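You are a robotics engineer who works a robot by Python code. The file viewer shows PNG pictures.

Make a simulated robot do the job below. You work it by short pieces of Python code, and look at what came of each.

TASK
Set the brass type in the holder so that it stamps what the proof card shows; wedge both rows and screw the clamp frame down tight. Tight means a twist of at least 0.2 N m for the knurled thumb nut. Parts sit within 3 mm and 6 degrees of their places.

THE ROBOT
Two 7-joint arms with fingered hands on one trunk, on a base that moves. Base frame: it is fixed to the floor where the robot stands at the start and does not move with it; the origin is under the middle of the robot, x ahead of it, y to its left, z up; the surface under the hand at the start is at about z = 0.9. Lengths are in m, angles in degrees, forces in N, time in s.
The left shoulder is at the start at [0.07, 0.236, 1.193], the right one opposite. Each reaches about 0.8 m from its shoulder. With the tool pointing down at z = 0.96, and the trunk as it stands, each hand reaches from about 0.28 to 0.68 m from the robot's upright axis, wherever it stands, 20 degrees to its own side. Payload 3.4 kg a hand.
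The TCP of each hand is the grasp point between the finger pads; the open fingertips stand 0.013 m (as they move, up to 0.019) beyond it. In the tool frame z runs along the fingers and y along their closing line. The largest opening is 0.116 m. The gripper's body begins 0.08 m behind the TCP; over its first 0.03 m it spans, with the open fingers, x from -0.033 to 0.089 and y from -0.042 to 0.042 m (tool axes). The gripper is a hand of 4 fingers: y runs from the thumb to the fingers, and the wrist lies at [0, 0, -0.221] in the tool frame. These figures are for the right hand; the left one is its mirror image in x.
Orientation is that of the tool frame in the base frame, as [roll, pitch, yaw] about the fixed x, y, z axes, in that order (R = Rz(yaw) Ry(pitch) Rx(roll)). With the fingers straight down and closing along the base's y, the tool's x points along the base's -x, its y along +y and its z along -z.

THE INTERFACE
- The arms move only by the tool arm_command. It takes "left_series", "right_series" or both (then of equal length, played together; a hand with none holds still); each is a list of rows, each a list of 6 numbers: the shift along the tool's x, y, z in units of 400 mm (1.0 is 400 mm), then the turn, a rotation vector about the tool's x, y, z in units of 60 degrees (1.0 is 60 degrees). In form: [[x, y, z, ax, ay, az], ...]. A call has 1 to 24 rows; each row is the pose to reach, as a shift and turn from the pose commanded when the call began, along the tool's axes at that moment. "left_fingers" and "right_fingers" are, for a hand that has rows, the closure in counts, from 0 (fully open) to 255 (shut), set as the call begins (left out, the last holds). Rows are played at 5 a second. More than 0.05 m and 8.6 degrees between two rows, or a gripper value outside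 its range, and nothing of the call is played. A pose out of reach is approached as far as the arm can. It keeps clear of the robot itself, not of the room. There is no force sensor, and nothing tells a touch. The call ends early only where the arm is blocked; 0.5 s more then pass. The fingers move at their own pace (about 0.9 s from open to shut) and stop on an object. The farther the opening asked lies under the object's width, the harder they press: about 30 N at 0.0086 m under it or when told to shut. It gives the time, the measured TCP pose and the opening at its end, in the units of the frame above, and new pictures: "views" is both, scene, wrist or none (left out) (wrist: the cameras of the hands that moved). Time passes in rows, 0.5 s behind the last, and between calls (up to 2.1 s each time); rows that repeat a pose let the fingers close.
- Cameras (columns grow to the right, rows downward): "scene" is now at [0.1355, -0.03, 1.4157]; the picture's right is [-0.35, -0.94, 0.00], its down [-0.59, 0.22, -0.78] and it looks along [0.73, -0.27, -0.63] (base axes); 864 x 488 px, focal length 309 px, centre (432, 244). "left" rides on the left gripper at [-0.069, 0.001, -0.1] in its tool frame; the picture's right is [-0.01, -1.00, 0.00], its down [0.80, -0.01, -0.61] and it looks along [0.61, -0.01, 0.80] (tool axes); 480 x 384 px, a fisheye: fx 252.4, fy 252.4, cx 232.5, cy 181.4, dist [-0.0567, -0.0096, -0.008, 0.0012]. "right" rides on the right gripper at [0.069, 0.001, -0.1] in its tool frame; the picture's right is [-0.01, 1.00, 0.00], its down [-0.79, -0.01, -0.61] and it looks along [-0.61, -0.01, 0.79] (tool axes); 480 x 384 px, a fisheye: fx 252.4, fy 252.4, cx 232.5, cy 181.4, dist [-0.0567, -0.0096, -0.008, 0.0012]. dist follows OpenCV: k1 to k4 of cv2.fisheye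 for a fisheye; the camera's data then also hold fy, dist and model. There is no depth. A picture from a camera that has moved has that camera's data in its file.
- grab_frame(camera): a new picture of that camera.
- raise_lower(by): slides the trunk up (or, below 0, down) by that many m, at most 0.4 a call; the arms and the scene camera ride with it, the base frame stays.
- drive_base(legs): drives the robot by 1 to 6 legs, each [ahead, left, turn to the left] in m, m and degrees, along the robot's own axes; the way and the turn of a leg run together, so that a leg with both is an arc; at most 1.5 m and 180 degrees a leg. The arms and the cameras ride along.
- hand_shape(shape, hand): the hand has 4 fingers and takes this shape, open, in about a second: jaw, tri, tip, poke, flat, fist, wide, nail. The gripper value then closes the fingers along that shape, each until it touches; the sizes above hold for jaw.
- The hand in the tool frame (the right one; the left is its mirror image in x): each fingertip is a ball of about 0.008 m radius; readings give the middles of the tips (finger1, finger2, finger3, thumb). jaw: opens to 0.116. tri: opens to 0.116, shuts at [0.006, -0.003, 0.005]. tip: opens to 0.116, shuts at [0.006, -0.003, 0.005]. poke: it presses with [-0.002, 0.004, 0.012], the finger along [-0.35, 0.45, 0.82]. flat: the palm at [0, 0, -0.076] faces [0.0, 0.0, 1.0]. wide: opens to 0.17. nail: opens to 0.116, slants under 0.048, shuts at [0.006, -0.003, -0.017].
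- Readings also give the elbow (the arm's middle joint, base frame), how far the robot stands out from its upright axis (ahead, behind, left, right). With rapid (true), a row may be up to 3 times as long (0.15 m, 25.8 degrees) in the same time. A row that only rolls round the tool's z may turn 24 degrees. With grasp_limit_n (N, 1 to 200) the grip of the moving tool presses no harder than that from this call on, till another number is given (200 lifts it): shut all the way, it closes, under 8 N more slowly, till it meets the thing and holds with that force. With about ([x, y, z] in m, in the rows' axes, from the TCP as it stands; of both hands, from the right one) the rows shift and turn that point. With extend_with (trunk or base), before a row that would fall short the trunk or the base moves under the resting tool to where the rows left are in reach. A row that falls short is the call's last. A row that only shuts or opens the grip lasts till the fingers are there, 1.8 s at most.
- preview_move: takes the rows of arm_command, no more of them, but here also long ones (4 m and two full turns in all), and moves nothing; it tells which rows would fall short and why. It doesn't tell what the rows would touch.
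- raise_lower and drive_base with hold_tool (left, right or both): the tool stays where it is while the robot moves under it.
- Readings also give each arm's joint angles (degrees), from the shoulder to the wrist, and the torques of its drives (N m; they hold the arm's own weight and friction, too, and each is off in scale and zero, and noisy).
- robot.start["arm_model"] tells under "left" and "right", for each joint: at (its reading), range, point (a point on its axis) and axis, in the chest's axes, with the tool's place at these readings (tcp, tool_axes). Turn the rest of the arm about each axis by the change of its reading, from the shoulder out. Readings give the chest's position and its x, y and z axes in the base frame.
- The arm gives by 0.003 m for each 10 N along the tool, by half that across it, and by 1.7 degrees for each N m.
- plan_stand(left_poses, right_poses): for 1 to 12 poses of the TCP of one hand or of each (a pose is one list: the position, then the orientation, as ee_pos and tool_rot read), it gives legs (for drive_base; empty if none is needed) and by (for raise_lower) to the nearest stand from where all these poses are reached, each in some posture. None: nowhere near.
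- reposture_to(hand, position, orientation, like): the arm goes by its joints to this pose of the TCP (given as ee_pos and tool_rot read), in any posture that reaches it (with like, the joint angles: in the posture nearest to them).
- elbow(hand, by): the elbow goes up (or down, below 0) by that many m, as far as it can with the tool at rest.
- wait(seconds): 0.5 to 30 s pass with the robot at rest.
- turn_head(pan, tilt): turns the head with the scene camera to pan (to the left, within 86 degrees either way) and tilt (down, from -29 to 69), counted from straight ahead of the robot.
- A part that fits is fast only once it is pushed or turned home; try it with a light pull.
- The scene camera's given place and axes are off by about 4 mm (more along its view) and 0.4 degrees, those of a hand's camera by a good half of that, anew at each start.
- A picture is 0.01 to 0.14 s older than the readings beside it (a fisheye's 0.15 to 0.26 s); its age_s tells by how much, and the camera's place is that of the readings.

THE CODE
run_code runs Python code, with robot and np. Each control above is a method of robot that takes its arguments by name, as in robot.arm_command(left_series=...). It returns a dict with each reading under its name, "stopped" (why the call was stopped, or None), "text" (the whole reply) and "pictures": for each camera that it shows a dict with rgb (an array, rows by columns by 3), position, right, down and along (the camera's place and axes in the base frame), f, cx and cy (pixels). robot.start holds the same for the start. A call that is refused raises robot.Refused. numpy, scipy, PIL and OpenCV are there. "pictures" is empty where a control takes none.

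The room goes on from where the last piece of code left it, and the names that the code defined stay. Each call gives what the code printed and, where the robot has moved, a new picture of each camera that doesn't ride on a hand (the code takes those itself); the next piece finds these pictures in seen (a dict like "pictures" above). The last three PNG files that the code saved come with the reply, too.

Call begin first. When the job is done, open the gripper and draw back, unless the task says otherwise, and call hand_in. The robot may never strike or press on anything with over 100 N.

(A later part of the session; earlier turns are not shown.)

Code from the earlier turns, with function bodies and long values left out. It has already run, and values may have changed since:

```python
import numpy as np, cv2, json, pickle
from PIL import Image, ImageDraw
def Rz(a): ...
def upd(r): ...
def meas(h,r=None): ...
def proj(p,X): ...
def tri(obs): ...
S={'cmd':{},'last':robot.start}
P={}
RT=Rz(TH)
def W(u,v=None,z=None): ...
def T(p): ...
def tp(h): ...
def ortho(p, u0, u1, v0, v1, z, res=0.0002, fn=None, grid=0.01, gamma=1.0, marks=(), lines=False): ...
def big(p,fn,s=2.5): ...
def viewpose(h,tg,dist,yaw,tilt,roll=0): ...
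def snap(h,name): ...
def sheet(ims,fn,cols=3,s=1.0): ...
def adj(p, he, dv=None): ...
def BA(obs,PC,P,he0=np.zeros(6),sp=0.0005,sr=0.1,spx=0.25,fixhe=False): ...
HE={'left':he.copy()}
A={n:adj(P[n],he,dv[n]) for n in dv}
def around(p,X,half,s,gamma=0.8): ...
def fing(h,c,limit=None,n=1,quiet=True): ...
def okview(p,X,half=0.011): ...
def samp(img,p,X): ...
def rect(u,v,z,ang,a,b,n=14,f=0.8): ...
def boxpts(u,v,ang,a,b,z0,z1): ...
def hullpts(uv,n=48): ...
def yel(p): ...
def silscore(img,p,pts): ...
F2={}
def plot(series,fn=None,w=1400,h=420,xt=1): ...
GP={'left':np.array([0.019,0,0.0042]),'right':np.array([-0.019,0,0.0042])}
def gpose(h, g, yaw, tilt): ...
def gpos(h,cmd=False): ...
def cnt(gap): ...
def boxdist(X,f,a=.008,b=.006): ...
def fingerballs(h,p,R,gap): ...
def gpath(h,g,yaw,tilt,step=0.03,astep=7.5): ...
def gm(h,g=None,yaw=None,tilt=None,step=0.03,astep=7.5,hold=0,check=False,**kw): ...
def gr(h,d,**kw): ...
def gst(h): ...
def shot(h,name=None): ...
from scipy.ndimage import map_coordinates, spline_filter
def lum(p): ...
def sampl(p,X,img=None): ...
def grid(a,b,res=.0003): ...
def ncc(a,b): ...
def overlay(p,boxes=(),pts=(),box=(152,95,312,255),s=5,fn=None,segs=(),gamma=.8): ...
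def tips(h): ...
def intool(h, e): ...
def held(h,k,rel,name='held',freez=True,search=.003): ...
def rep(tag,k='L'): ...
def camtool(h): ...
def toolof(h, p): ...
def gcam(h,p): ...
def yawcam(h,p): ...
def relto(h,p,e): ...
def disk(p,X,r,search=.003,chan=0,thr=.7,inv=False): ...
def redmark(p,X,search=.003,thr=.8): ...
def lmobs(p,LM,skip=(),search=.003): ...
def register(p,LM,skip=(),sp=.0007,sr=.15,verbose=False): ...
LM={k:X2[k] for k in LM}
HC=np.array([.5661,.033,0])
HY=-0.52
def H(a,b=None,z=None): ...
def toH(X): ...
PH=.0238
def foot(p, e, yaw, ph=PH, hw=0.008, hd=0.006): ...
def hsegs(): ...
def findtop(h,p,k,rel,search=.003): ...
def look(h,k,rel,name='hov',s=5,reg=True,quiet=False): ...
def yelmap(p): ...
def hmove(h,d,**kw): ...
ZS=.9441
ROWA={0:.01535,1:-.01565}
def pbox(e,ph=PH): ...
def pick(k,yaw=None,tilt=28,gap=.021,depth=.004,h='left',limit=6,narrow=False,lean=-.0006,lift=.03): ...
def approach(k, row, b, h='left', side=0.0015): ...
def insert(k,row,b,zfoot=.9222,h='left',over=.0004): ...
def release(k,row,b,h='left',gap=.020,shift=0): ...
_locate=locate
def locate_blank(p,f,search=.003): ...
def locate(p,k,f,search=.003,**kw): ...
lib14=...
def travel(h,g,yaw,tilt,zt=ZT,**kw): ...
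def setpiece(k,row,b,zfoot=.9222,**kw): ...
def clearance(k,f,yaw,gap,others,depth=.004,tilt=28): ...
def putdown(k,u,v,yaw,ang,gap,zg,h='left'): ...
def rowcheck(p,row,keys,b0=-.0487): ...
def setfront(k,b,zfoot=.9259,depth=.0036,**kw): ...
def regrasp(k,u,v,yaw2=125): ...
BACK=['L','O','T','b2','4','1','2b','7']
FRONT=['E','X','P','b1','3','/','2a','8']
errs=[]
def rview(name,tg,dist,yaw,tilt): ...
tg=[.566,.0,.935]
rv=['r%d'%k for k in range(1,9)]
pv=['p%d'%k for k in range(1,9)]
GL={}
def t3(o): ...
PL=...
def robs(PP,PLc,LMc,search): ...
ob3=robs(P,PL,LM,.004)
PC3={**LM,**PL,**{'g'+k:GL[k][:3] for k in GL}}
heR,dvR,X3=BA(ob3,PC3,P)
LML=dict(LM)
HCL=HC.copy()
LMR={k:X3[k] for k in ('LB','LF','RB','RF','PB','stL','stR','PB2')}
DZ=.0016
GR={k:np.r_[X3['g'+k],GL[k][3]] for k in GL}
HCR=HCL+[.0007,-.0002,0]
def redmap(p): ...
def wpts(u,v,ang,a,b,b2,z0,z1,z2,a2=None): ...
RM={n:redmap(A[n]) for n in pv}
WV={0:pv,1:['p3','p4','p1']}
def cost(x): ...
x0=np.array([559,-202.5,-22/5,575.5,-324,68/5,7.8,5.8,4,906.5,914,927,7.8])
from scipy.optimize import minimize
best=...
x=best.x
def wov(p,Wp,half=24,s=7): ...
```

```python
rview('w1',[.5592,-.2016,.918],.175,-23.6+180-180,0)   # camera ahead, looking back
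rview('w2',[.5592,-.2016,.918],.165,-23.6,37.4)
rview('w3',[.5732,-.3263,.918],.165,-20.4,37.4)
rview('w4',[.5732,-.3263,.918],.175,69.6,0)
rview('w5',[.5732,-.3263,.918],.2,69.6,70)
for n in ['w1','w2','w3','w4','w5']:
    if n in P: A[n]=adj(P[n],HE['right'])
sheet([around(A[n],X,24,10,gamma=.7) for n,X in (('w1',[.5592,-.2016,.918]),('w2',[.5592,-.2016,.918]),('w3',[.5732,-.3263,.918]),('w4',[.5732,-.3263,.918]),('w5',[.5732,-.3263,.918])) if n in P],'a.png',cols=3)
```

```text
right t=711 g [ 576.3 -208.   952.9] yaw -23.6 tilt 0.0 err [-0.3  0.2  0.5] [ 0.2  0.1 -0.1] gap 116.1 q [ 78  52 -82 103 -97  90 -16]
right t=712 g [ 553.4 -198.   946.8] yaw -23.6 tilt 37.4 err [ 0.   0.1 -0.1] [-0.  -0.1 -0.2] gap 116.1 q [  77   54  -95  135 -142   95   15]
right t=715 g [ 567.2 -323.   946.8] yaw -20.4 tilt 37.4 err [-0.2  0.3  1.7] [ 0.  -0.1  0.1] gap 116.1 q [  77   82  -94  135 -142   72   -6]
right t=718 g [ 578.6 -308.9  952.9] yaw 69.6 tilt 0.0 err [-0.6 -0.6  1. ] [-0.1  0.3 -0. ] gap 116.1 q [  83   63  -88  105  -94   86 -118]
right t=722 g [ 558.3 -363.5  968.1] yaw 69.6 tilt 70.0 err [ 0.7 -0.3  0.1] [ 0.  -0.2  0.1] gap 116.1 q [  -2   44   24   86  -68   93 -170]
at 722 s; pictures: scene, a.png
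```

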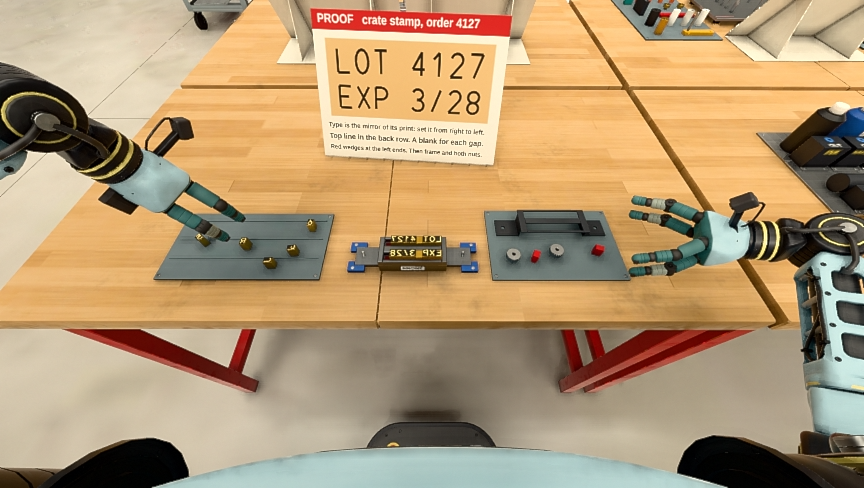

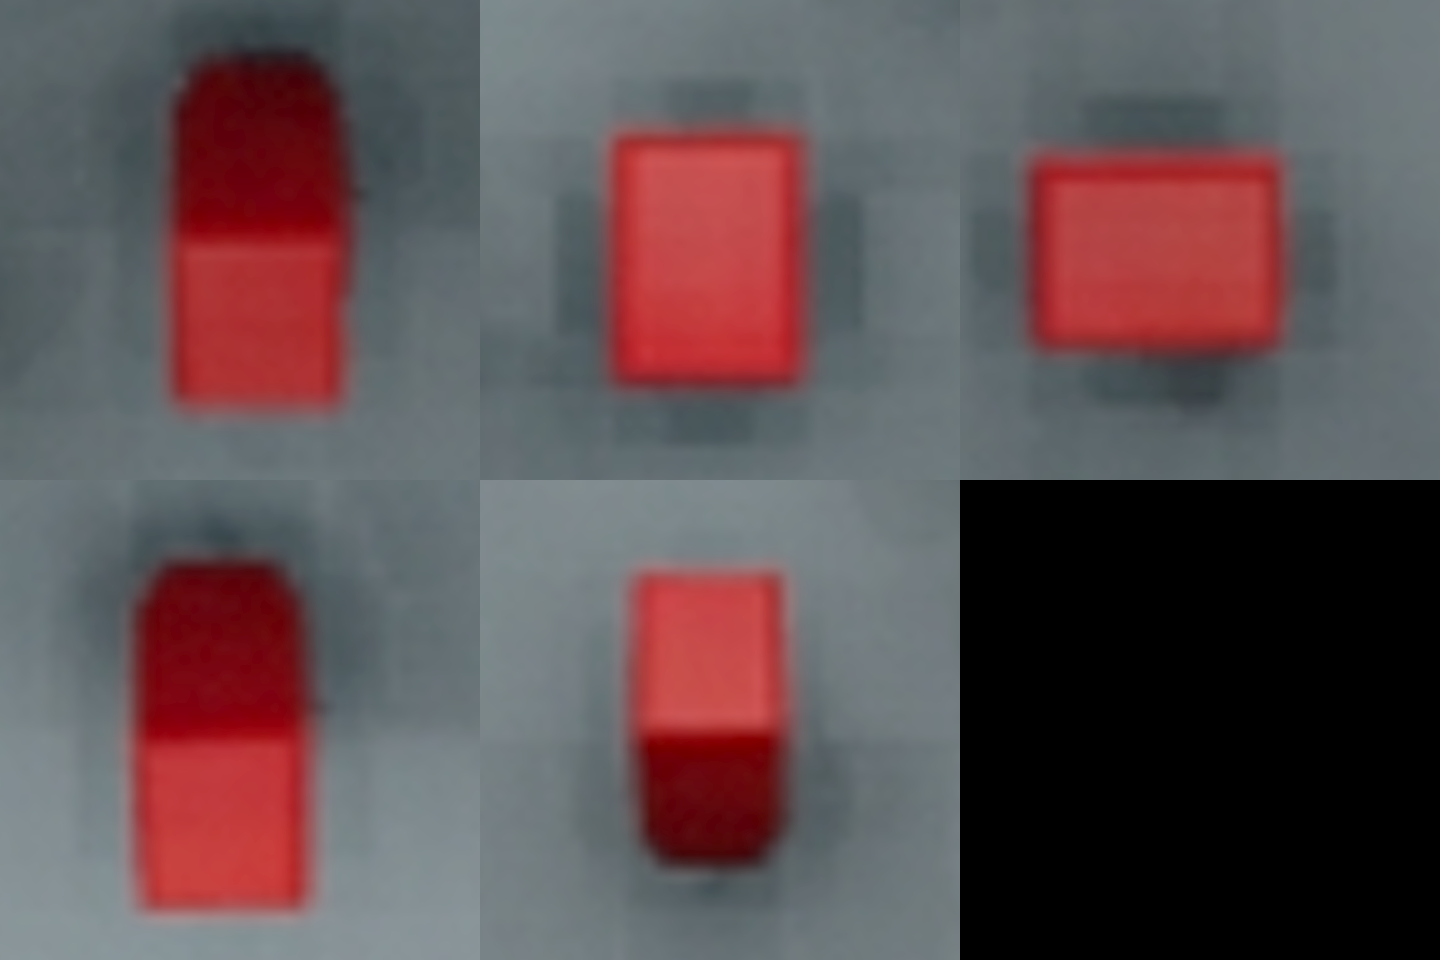

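```python
print(T(S['last']['right_elbow']))
gm('right',[.56,-.3,1.01],60,35,check=True)
gm('right',[.56,-.22,1.0],66,28,check=True)
print(T(S['last']['right_elbow']))
lib15=r'''
def locate_rect(p,f,Ym,search=.003,ha=.008,hb=.006,shr=.0001):
    Ym=spline_filter(Ym);f=np.array(f,float)
    def parts(x):
        c=np.array([f[0]+x[0]/1e3,f[1]+x[1]/1e3,f[2]]);R=Rz(f[3]+x[2]*5);out=[]
        for n,t,hn,ht in (([1,0,0],[0,1,0],ha,hb-.0004),([-1,0,0],[0,1,0],ha,hb-.0004),([0,1,0],[1,0,0],hb,ha-.0015),([0,-1,0],[1,0,0],hb,ha-.0015)):
            n=R@n;t=R@t;E=c+n*(hn-shr)+np.linspace(-ht,ht,15)[:,None]*t
            out.append(np.mean(sampl(p,E-n*.0006,Ym)-sampl(p,E+n*.0006,Ym)))
        return np.array(out),c
    s=np.arange(-search*1e3,search*1e3+.01,.75)
    sc=lambda x:-np.sqrt(np.maximum(parts(x)[0],0)+2).sum()
    best=min(([a,b,0] for a in s for b in s),key=sc)
    r=minimize(sc,best,method='Nelder-Mead',options=dict(initial_simplex=np.vstack([np.zeros(3),np.eye(3)*.3])+best,xatol=.01,fatol=1e-4))
    pr,c=parts(r.x);S['parts']=pr
    return np.array([*c,f[3]+r.x[2]*5]),(.9 if np.sort(pr)[1]>12 else .5)
def wmap(p):
    a=p['rgb'].astype(float);return a[...,0]-.5*a[...,1]
def locate(p,k,f,search=.003,**kw):
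    if k[0]=='w': return locate_rect(p,f,wmap(p),search)
    return locate_blank(p,f,search) if k[0]=='b' else _locate(p,k,f,search,**kw)
'''
open('lib15.py','w').write(lib15);exec(lib15)
for k,f,ns in (('w1',[.5592,-.2016,.928,-23.6],['w1','w2','p1','p4','p6','p7']),('w2',[.5732,-.3263,.928,69.6],['w3','w4','w5','p3','p4'])):
    o=[]
    for n in ns:
        e,sc=locate(A[n],k,f);o.append((A[n],*proj(A[n],W(e[:3]))[0]));print(n,np.round(e*[1e3,1e3,1e3,1],1),S['parts'].round())
    X,r=tri(o);print(k,T(X)*1e3,r);F2[k]=np.r_[T(X),f[3]]
```

```text
[ 0.2083 -0.4366  1.0255]
right t=723 g [ 560. -300. 1010.] yaw 60.0 tilt 35.0 err [ 1.  -0.4  0.4] [-0.1 -0.   0. ] gap 116.1 q [   5   62    7  117  -90   85 -124]
right t=725 g [ 560. -220. 1000.] yaw 66.0 tilt 28.0 err [-1.   1.1  0.1] [-0.1  0.1  0.2] gap 116.1 q [  28   56  -19  120  -99   90 -114]
[ 0.2901 -0.4555  1.0858]
w1 [ 559.4 -203.   928.   -22.8] [20. 36. 54. 56.]
w2 [ 558.6 -200.4  928.   -24.1] [62. 74. 76. 70.]
p1 [ 559.6 -201.2  928.   -23.3] [42. 23. 47. 37.]
p4 [ 558.8 -201.3  928.   -23.3] [33. 43. 49. 32.]
p6 [ 558.2 -201.7  928.   -24. ] [23. 27. 40. 41.]
p7 [ 558.9 -201.4  928.   -22.4] [31. 33. 48. 45.]
w1 [ 558.9244 -201.5372  928.2045] [array([-1.6,  1.4]), array([ 1.4, -1.2]), array([-0.3, -0.7]), array([-0.1, -0.2]), array([-0.3, -0.4]), array([0.1, 0.1])]
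w3 [ 573.7 -323.6  928.    69.4] [59. 59. 68. 69.]
w4 [ 571.6 -327.1  928.    70.4] [22. 38. 56. 55.]
w5 [ 572.6 -326.   928.    70.3] [40. 33. 55. 49.]
p3 [ 574.  -326.9  928.    70.4] [55. 58. 36. 59.]
p4 [ 573.2 -326.6  928.    71.6] [43. 48. 61. 54.]
w2 [ 573.0257 -325.7935  929.3264] [array([ 3.6, -0.3]), array([ 1.2, -0.6]), array([ 0.4, -1.3]), array([1.4, 0.2]), array([0.5, 0.8])]
at 725 s; pictures: scene
```

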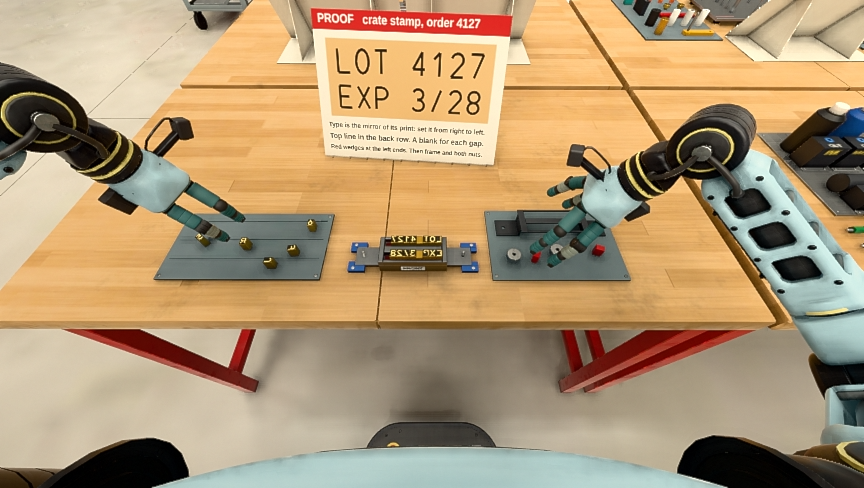

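```python
r=upd(robot.elbow(hand='right',by=0.08));print(T(r['right_elbow']));gst('right')
F2['w1'][2]=F2['w2'][2]=.9284;F2['w1'][3]=-23.4+180;F2['w2'][3]=70.3
f=F2['w1']
travel('right',[f[0],f[1],f[2]+.016],f[3]-90,28,fingers=cnt(.021));gst('right')
p=shot('right','pre');e,sc=locate(p,'w1',f);print((e-f)*[1e3,1e3,1e3,1],sc,S['parts'],relto('right',p,e))
t,R=toolof('right',p)
tp_=[T(t+R@np.array([x,y*.0178,.0042])) for x in(.019,-.019) for y in(1,-1)]
overlay(p,[pbox(e,.0215)],tp_,fn='a.png')
print(S['last']['right_fingertips'])
```

```text
[ 0.2868 -0.4906  1.1597]
right t=726 g [ 560. -220. 1000.] yaw 66.0 tilt 28.0 err [-0.5  0.8  0.3] [0.  0.1 0.1] gap 116.1 q [  50   71  -47  120  -88   74 -113]
right t=728 g [ 558.9 -201.5  944.4] yaw 66.6 tilt 28.0 err [0.3 0.5 0.9] [ 0.1  0.  -0.1] gap 19.4 q [  44   67  -51  120  -95   68 -113]
[ 1.3365 -0.5223  0.     10.9189] 0.9 [44.2932 15.995  20.957  25.7392] [ -0.01  -1.86 -16.57  10.98]
[[0.0193, 0.0169, 0.0041], [-0.0188, 0.0172, 0.0037], [-0.0188, -0.017, 0.0046], [0.0192, -0.0177, 0.0052]]
at 728 s; pictures: scene, a.png
```

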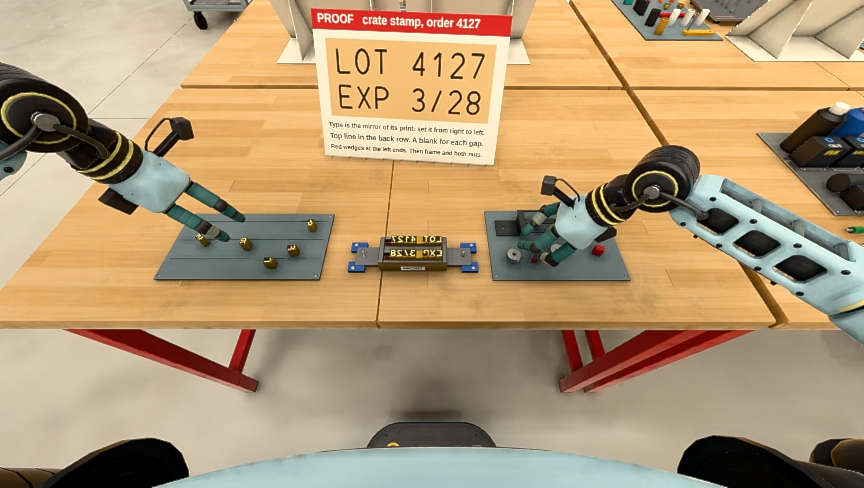

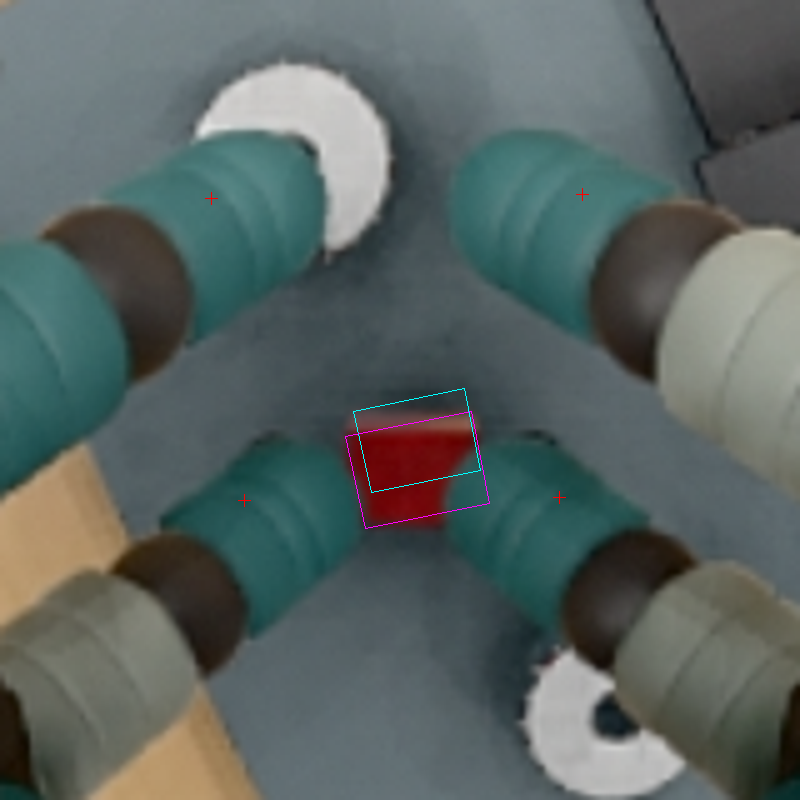

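```python
ims=[]
for i in range(2):
    r=upd(robot.wait(seconds=1));print(r['right_finger_gap'],r['right_fingertips'],r['right_shape'])
    p=shot('right','pre');t,R=toolof('right',p)
    ims.append(overlay(p,[],[T(t+R@np.array(q)) for q in r['right_fingertips']],s=4))
sheet(ims,'a.png',cols=2)
```

```text
0.0196 [[0.0192, 0.0184, 0.0054], [-0.0189, 0.0182, 0.0048], [-0.0196, -0.0179, 0.0047], [0.0192, -0.0177, 0.0052]] tip
0.0196 [[0.0192, 0.0184, 0.0054], [-0.0189, 0.0182, 0.0048], [-0.0196, -0.0179, 0.0047], [0.0192, -0.0177, 0.0052]] tip
at 730 s; pictures: scene, a.png
```

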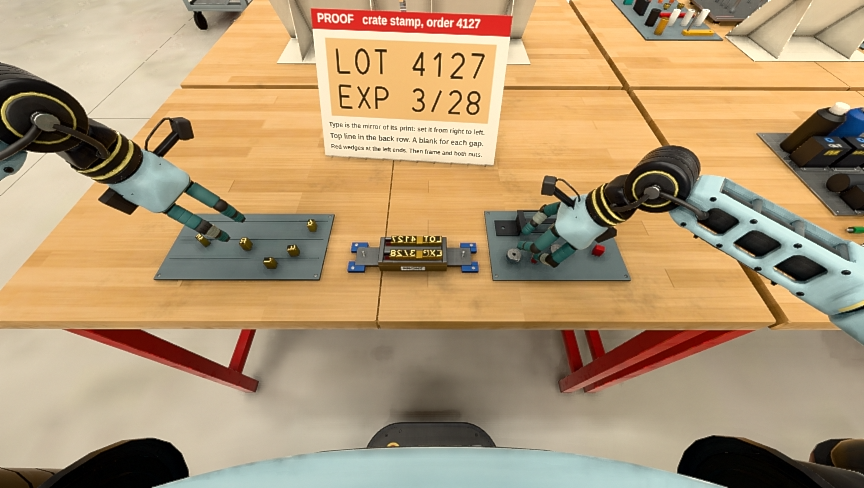

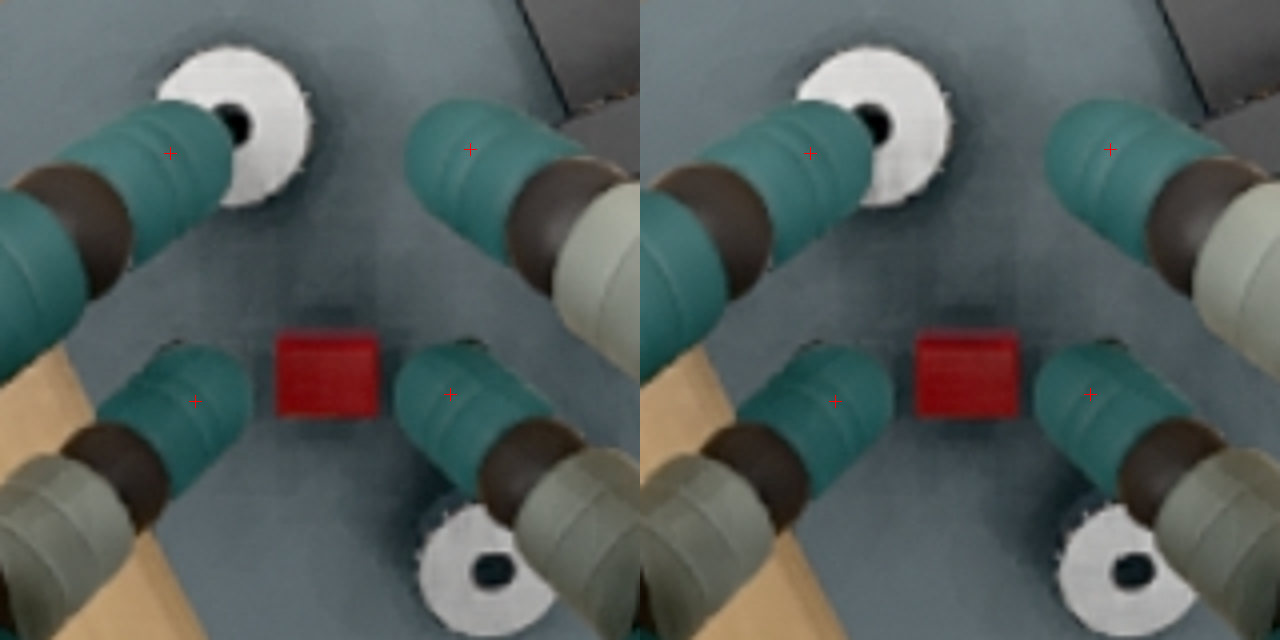

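```python
lib16=r'''
def phof(k): return {'b':.0205,'w':.0215}.get(k[0],PH)
def yelmap(p):
    a=p['rgb'].astype(float)
    if S.get('red'): return a[...,0]-a[...,1]
    return (a[...,0]+a[...,1])/2-a[...,2]
def look(h,k,rel,name='hov',s=5,reg=True,quiet=False):
    p=shot(h,name)
    if reg: p=register(p,LM,verbose=not quiet);A[name]=p
    e,sc=findtop(h,p,k,rel)
    ph=phof(k);S['red']=k[0]=='w'
    dl,ds,w,con,d,sd=foot(p,e,yawcam(h,p),.016 if k[0]=='w' else ph);S['red']=False
    ft=e[:3]+d*dl+sd*ds-[0,0,ph]
    B=boxpts(e[0],e[1],e[3],.008,.006,e[2]-ph,e[2]);B[:4]+=d*dl+sd*ds
    if not quiet: print('  top',np.round(toH(e[:3])*1e3,1),'ang %.1f'%((e[3]-HY+90)%180-90),'dl %.1f ds %.1f'%(dl*1e3,ds*1e3),'w %.1f con %.2f'%(w*1e3,con),'rel',relto(h,p,e),'ncc %.2f'%sc,S['parts'].round() if k[0] in 'bw' else '')
    im=overlay(p,[B],segs=hsegs() if reg else (),box=(182,140,282,240),s=s,gamma=.65)
    return dict(p=p,e=e,top=toH(e[:3]),foot=toH(ft),ang=(e[3]-HY+90)%180-90,sc=sc,im=im,con=con,w=w,dl=dl,ds=ds,rel=relto(h,p,e))
def hsegs():
    z=.9346;o=[]
    for a in(-.0238,-.0073,.0073,.0238): o.append((H(a,-.0545,z),H(a,.0547,z)))
    for b in(-.0545,.0547): o.append((H(-.0238,b,z),H(.0238,b,z)))
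    return o
'''
open('lib16.py','w').write(lib16);exec(lib16)
LM=LMR;HC=HCR.copy()
src=open('lib12.py').read().replace("p=shot(h,'pre');e,sc=locate(p,k,f);g=gcam(h,p)","upd(robot.wait(seconds=.6));p=shot(h,'pre');e,sc=locate(p,k,f);g=gcam(h,p)")
open('lib12.py','w').write(src);exec(src);exec(lib14)
o=pick('w1',h='right',gap=.022,depth=.004)
p=A['pre2'];e,sc=locate(p,'w1',F2['w1']);S['red']=True;print('upright baseline',np.array(foot(p,e,66.6,.016)[:3])*1e3);S['red']=False
sheet(S['ims'],'a.png',cols=2,s=1.5)
```

```text
w1 hover: piece off [ 0.8 -0.2  0.  -1. ] ncc 0.90
  low rel [-0.92 -0.37  2.58 -0.61] ncc 0.90
  low rel [-0.53 -0.21  4.09 -0.79] ncc 0.90
  shut rel [-1.05  0.06  4.   -0.02] ncc 0.90 tips y [  7.   14.8 -13.5  -4.5]
  lifted rel [-0.82  0.06  4.   -0.6 ] foot dl -0.3 ds 0.1 con 53 ncc 0.90
upright baseline [-0.4   0.05 17.3 ]
at 740 s; pictures: scene, a.png
```

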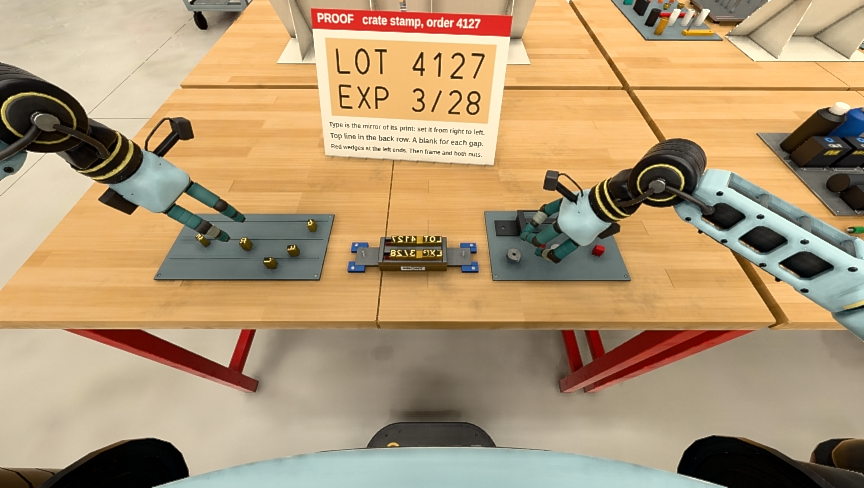

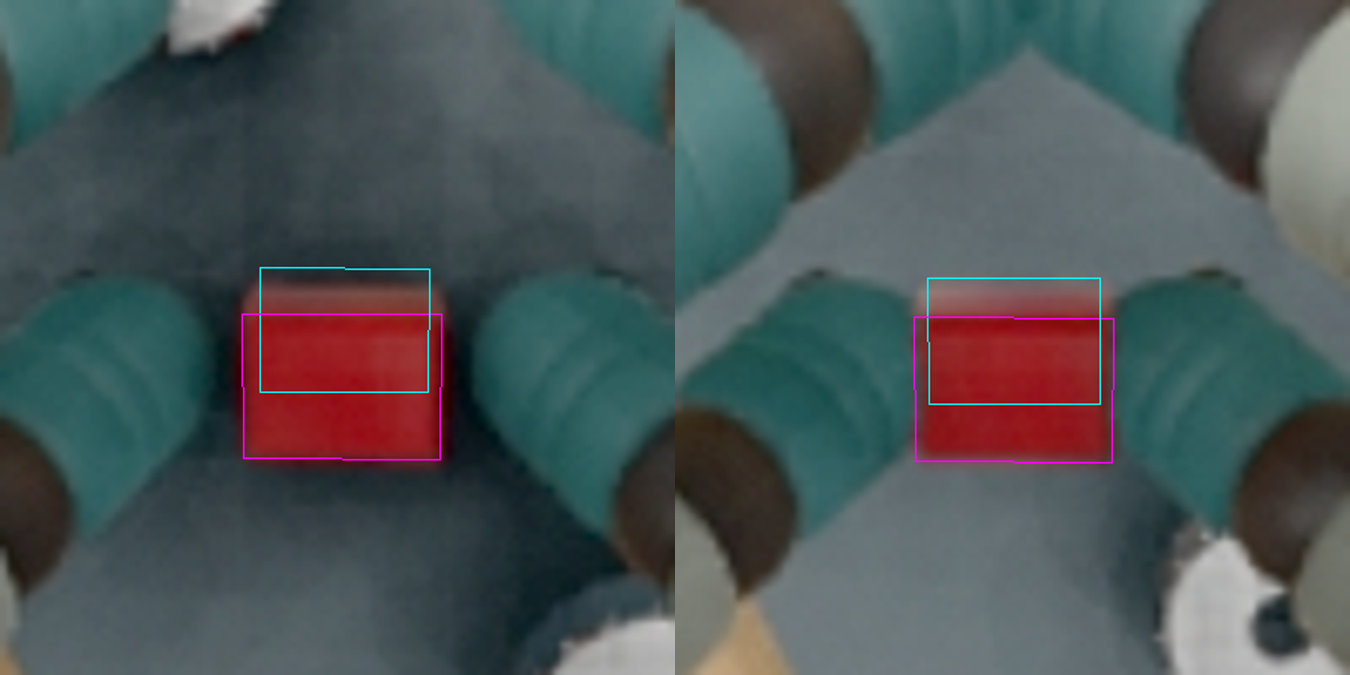

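```python
def wapproach(k,row,b=.0481,h='right'):
    o=S['held'][1];rl=o['rel'];a=ROWA[row]+(.0002 if row==0 else -.0001)
    yaw=90+HY-rl[3]
    g=H(a,b,.950+.0215-rl[2]/1e3)-Rz(yaw)@[rl[0]/1e3,rl[1]/1e3,0]
    travel(h,g,yaw,28,zt=.995)
    for zf in (.949,.939):
        for i in range(5):
            o=look(h,k,rl,s=4.5);rl=o['rel']
            d=np.array([a-o['top'][0],b-o['top'][1],zf-o['foot'][2]])
            assert o['sc']>.85 and abs(d[0])<.006
            if abs(d[0])<.00035 and abs(d[1])<.0004 and abs(d[2])<.0015 and abs(o['ang'])<1.1: break
            gn=1 if i==0 else .7
            gm(h,S['g'][h][0]+gn*Rz(HY)@d,S['g'][h][1]-gn*(o['ang'] if abs(o['ang'])>.8 else 0),step=.004,hold=2,quiet=True)
        S['ims'].append(o['im'])
    S['held']=(k,o);return o
o=wapproach('w1',0)
big(o['p'],'b.png',2.5)
sheet(S['ims'],'a.png',cols=2,s=1.3)
```

```text
reg ['LB', 'LF', 'stL', 'TB', 'TF'] [-0.7 -0.5  1.9] [ 0.06 -0.    0.05] max px 0.17
  top [ 14.7  49.1 973. ] ang 1.3 dl 3.2 ds -0.9 w 11.3 con 40.87 rel [-0.31  0.02  4.    0.86] ncc 0.90 [66. 53. 33.  7.]
reg ['LB', 'LF', 'stL', 'TB', 'TF'] [-1.  -0.1  1.4] [0.13 0.11 0.12] max px 0.11
  top [ 15.5  48.  970. ] ang 0.5 dl 3.6 ds -0.3 w 11.0 con 37.62 rel [-0.52 -0.01  4.    0.98] ncc 0.90 [67. 52. 37.  9.]
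reg ['LB', 'LF', 'stL', 'TB', 'TF'] [-1.  -0.1  1.4] [0.13 0.11 0.12] max px 0.11
  top [ 15.5  48.  970. ] ang 0.6 dl 3.6 ds -0.0 w 11.6 con 39.22 rel [-0.51 -0.01  4.    1.09] ncc 0.90 [69. 53. 38.  9.]
reg ['LB', 'LF', 'stL', 'TB', 'TF'] [-1.  -0.5  0.1] [-0.01  0.1   0.04] max px 0.12
  top [ 16.4  47.7 960.9] ang 0.4 dl 0.3 ds 0.1 w 17.0 con 42.37 rel [-0.67  0.01  4.    0.86] ncc 0.90 [65. 57. 44.  7.]
reg ['LB', 'LF', 'stL', 'TB', 'TF'] [ 0.1  0.9 -0.5] [ 0.07 -0.11  0.03] max px 0.15
  top [ 15.4  47.6 959.5] ang -0.7 dl 0.4 ds -0.1 w 16.7 con 34.65 rel [-0.76  0.03  4.   -0.17] ncc 0.90 [62. 53. 42.  7.]
reg ['LB', 'LF', 'stL', 'TB', 'TF'] [ 0.3  0.8 -0.6] [ 0.09 -0.05  0.04] max px 0.14
  top [ 15.5  47.7 959.7] ang 0.5 dl 0.3 ds -0.1 w 17.2 con 33.67 rel [-0.63  0.04  4.    1.  ] ncc 0.90 [62. 53. 42.  7.]
at 749 s; pictures: scene, b.png, a.png
```

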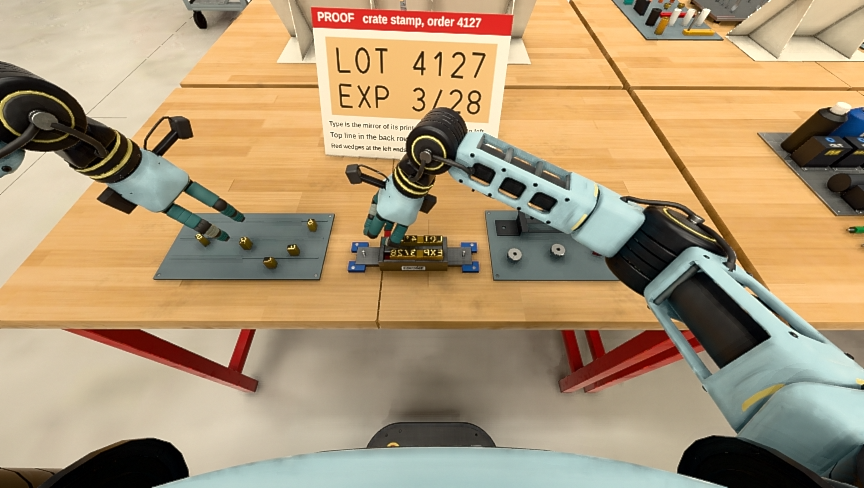

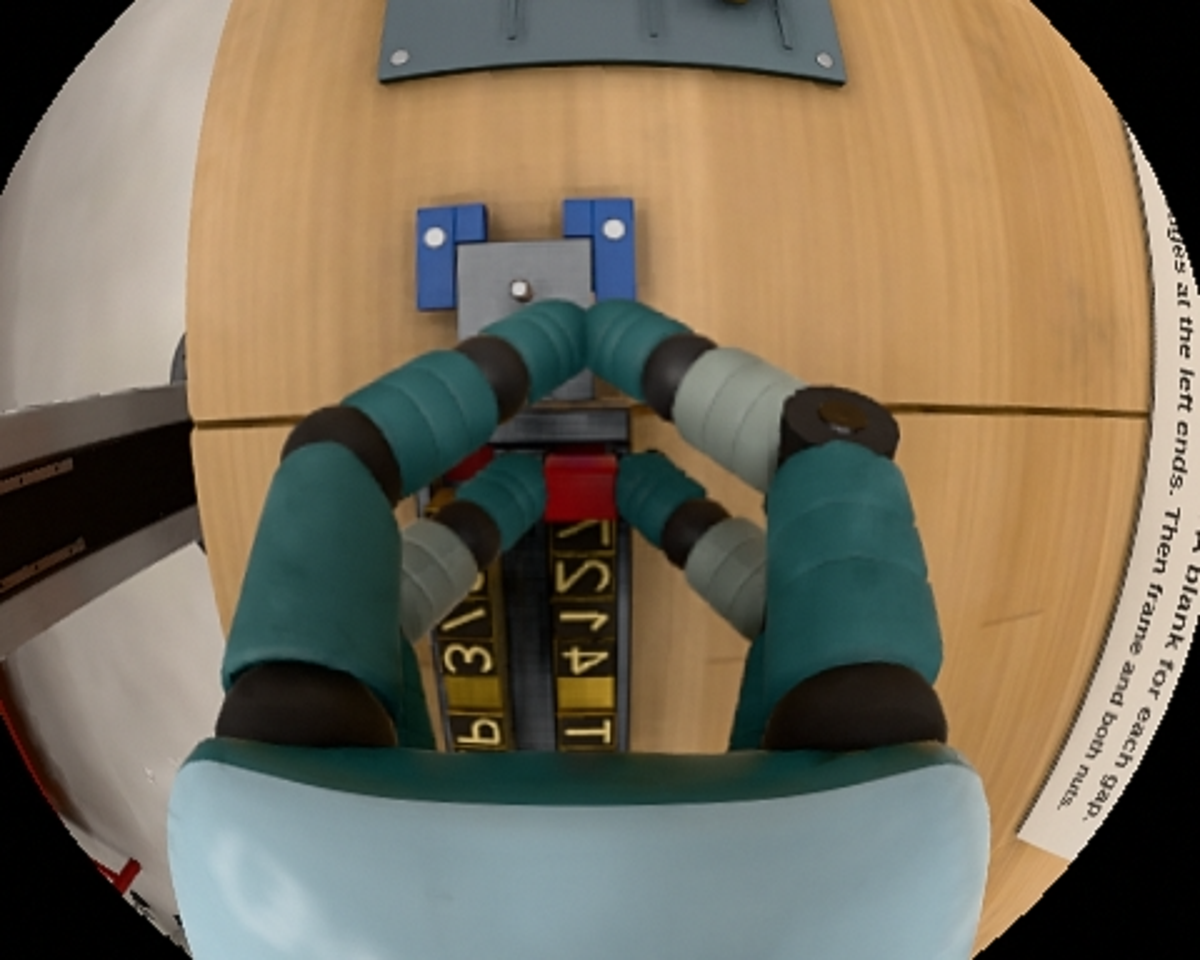

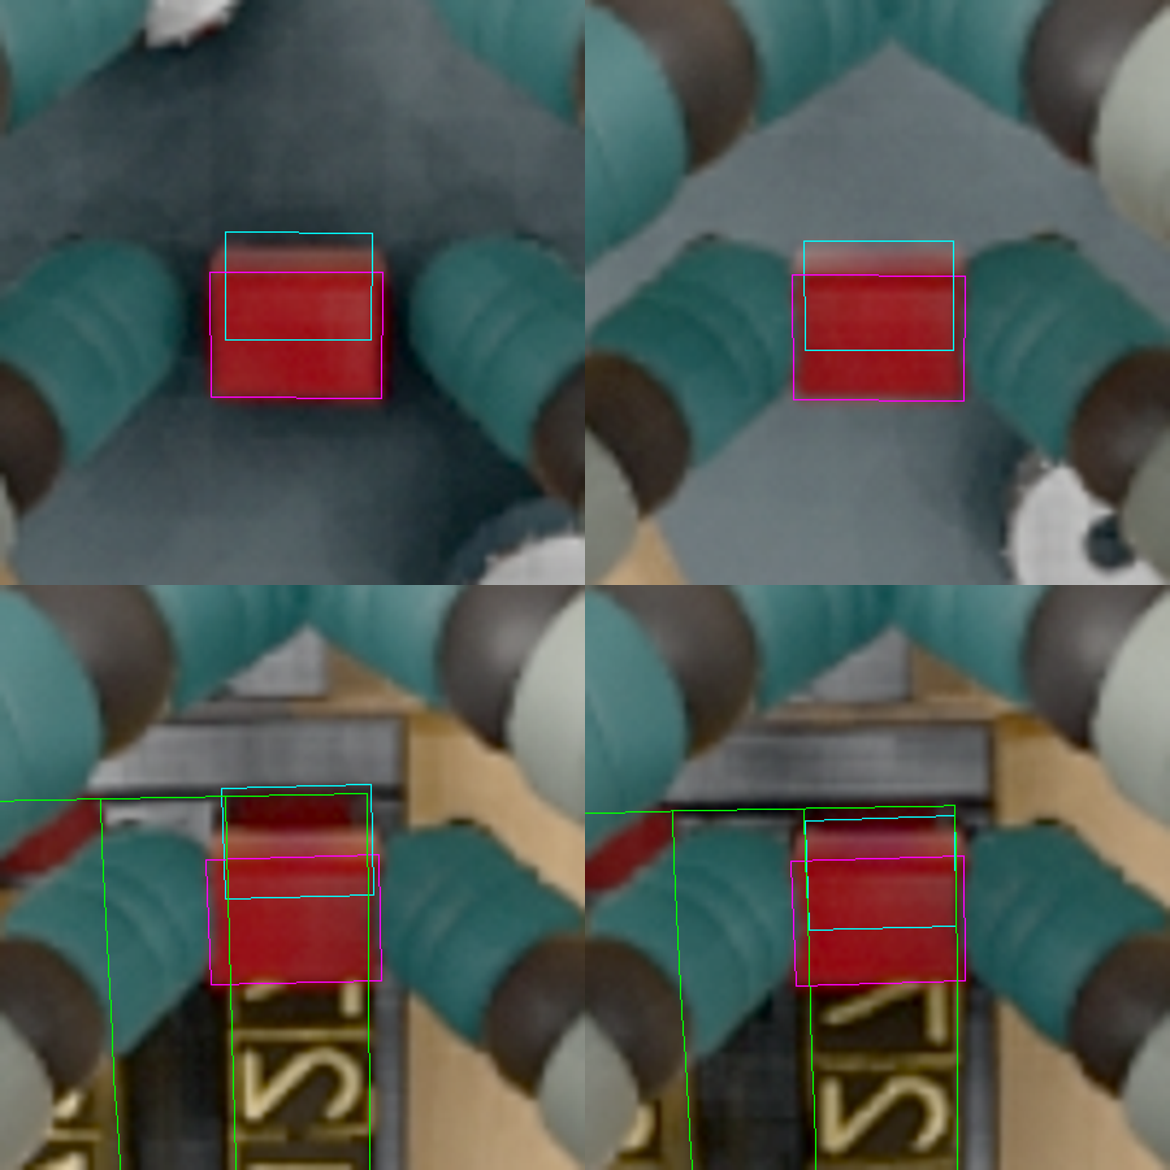

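```python
ims=[];rl=o['rel']
hmove('right',[.0001,.0002,-.005],step=.002,hold=2,quiet=True);o=look('right','w1',rl,s=5);ims.append(o['im'])
assert abs(o['rel'][0]-rl[0])<.8 and abs(o['rel'][1]-rl[1])<.8
hmove('right',[0,0,-.0045],step=.002,hold=2);o=look('right','w1',rl,s=5);ims.append(o['im'])
print(S['last']['right_fingertips'])
sheet(ims,'a.png',cols=2)
```

```text
reg ['LB', 'LF', 'stL', 'TB', 'TF'] [-0.4 -0.9  0.9] [ 0.02  0.02 -0.04] max px 0.19
  top [ 14.9  47.8 955.4] ang 1.1 dl 0.4 ds -0.2 w 17.4 con 43.84 rel [-0.72 -0.01  4.    1.68] ncc 0.90 [61. 50. 43.  7.]
right t=751 g [584.   81.6 946.5] yaw 88.8 tilt 28.0 err [-0.9 -0.1 -0.6] [-0.1 -0.1  0.2] gap 2.2 q [  64   13  -70   88 -106   76 -112]
reg ['LB', 'LF', 'stL', 'TB', 'TF'] [-0.9 -0.3 -0.2] [ 0.01 -0.02  0.02] max px 0.24
  top [ 15.4  48.1 951.2] ang 0.3 dl 0.3 ds 0.0 w 17.5 con 52.26 rel [-0.73  0.01  4.    0.85] ncc 0.90 [67. 58. 55. 12.]
[[0.0183, 0.007, 0.004], [-0.0191, 0.0148, 0.0044], [-0.018, -0.0135, 0.004], [0.0188, -0.0045, 0.0046]]
at 751 s; pictures: scene, a.png
```

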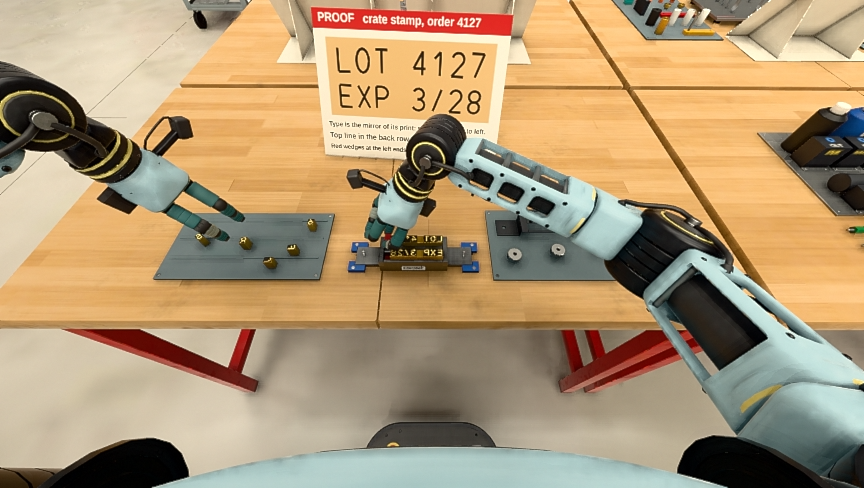

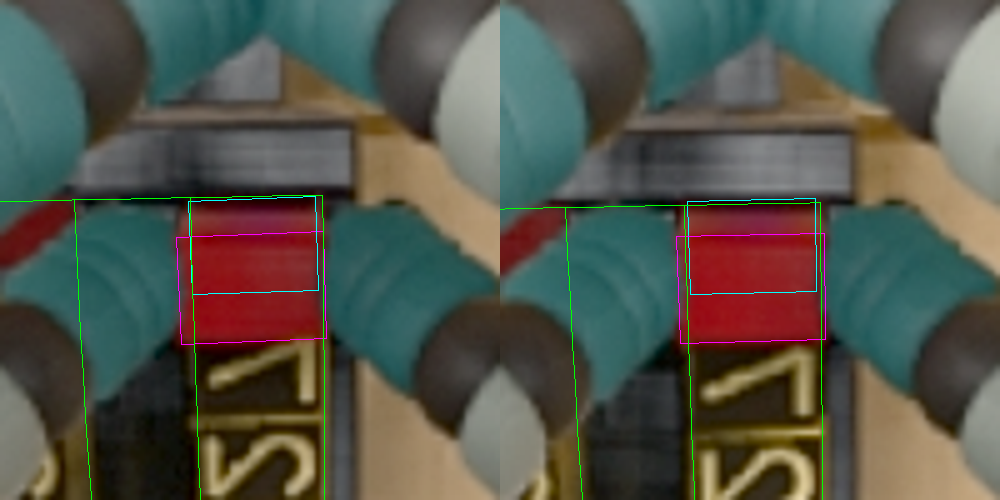

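```python
def wheights(keys,views=((70,5),(70,45))):
    ps=[]
    for i,(bb,tl) in enumerate(((.06,8),(.02,40))):
        gm('right',H(0,bb,.99),90,tl,hold=2,fingers=cnt(.09),quiet=True,check=True)
        p=register(shot('right','wh%d'%i),{**LM},verbose=True);A['wh%d'%i]=p;ps.append(p)
    ims=[]
    for k,row in keys:
        z=.947
        for it in range(2):
            o=[]
            for p in ps:
                e,sc=locate(p,k,np.r_[H(ROWA[row],.0481,z),HY],search=.002) if k[0]=='w' else locate(p,k,np.r_[GR[k][:2],z,HY],search=.002)
                o.append((p,*proj(p,W(e[:3]))[0]))
                if it==1 and k[0]=='w': ims.append(wov2(p,pbox(e,.0215)))
            X,r=tri(o);z=T(X)[2]
        print(k,np.round(toH(T(X))*1e3,1),'ang %.1f'%(e[3]-HY),r)
    return ims
def wov2(p,B,half=30,s=7):
    c=B[4:].mean(0);im=around(p,c,half,s,gamma=.65);d=ImageDraw.Draw(im);uc=proj(p,W(c))[0]
    q=[tuple(t) for t in (proj(p,B@RT.T)-uc+half)*s]
    for i in range(4): d.line([q[4+i],q[4+(i+1)%4]],fill=(255,255,255))
    return im
hmove('right',[.0002,0,-.001],hold=1,quiet=True)
fing('right',cnt(.019),n=4)
gr('right',[0,0,.008],step=.004,quiet=True);gr('right',[0,0,.02],step=.01,quiet=True)
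sheet(wheights([('w1',0),('7',0),('8',1)]),'a.png',cols=2)
```

```text
reg ['LB', 'LF', 'RB', 'RF', 'stL', 'TB'] [-1.2 -1.1 -0.5] [0.15 0.07 0.07] max px 0.13
reg ['LB', 'LF', 'stL', 'TB', 'TF'] [-0.7 -0.4  0.5] [0.07 0.04 0.04] max px 0.20
w1 [ 15.1  49.3 944.5] ang 1.2 [array([0., 0.]), array([-0.,  0.])]
7 [ 15.8  35.7 946.1] ang -0.7 [array([-0., -0.]), array([ 0., -0.])]
8 [-15.7  35.3 946. ] ang 0.7 [array([-0.,  0.]), array([0., 0.])]
at 758 s; pictures: scene, a.png
```

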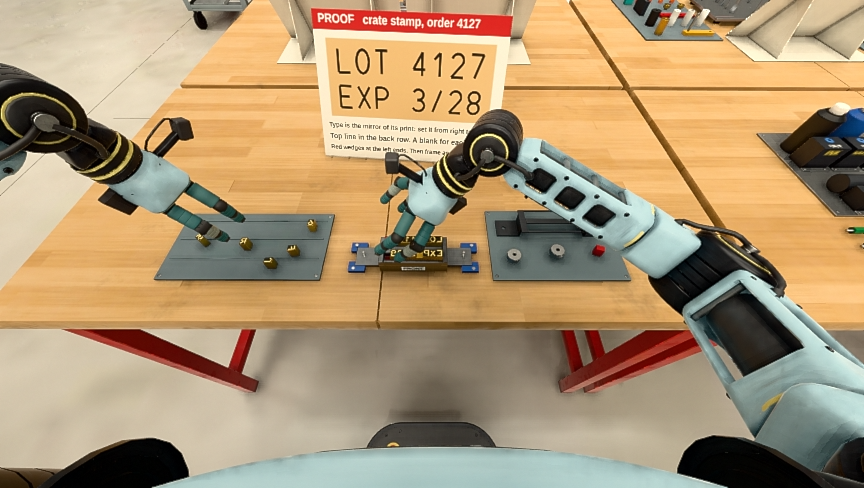

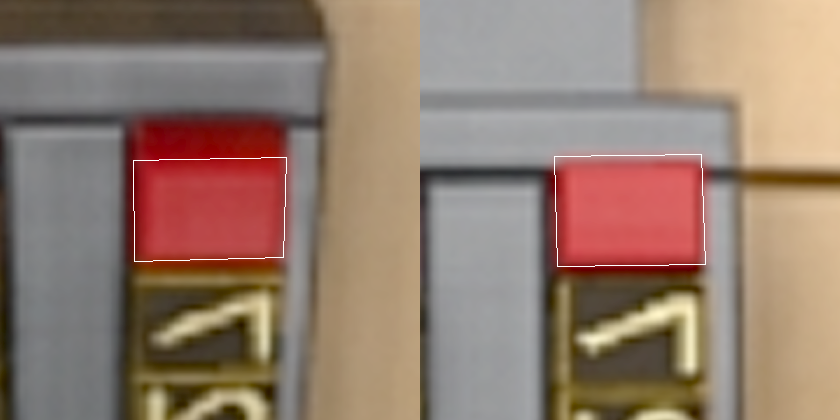

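```python
i1=ortho(A['p4'],.585,.685,-.37,-.125,.937,res=.0002,gamma=.55)
i2=ortho(A['p7'],.585,.685,-.37,-.125,.937,res=.0002,gamma=.55)
sheet([i1,i2],'a.png',cols=1)
i1=ortho(A['p5'],.585,.685,-.37,-.125,.937,res=.0002,gamma=.55)
i2=ortho(A['p1'],.585,.685,-.37,-.125,.937,res=.0002,gamma=.55)
sheet([i1,i2],'b.png',cols=1)
for n in ['p4','p7','p5','p1']: print(n,T(A[n]['position'])*1e3)
```

```text
p4 [ 600.4504 -298.3408 1111.6777]
p7 [ 661.09   -235.9375 1100.5774]
p5 [ 670.7421 -305.9225 1105.106 ]
p1 [ 467.753  -234.9904 1085.5275]
at 758 s; pictures: a.png, b.png
```

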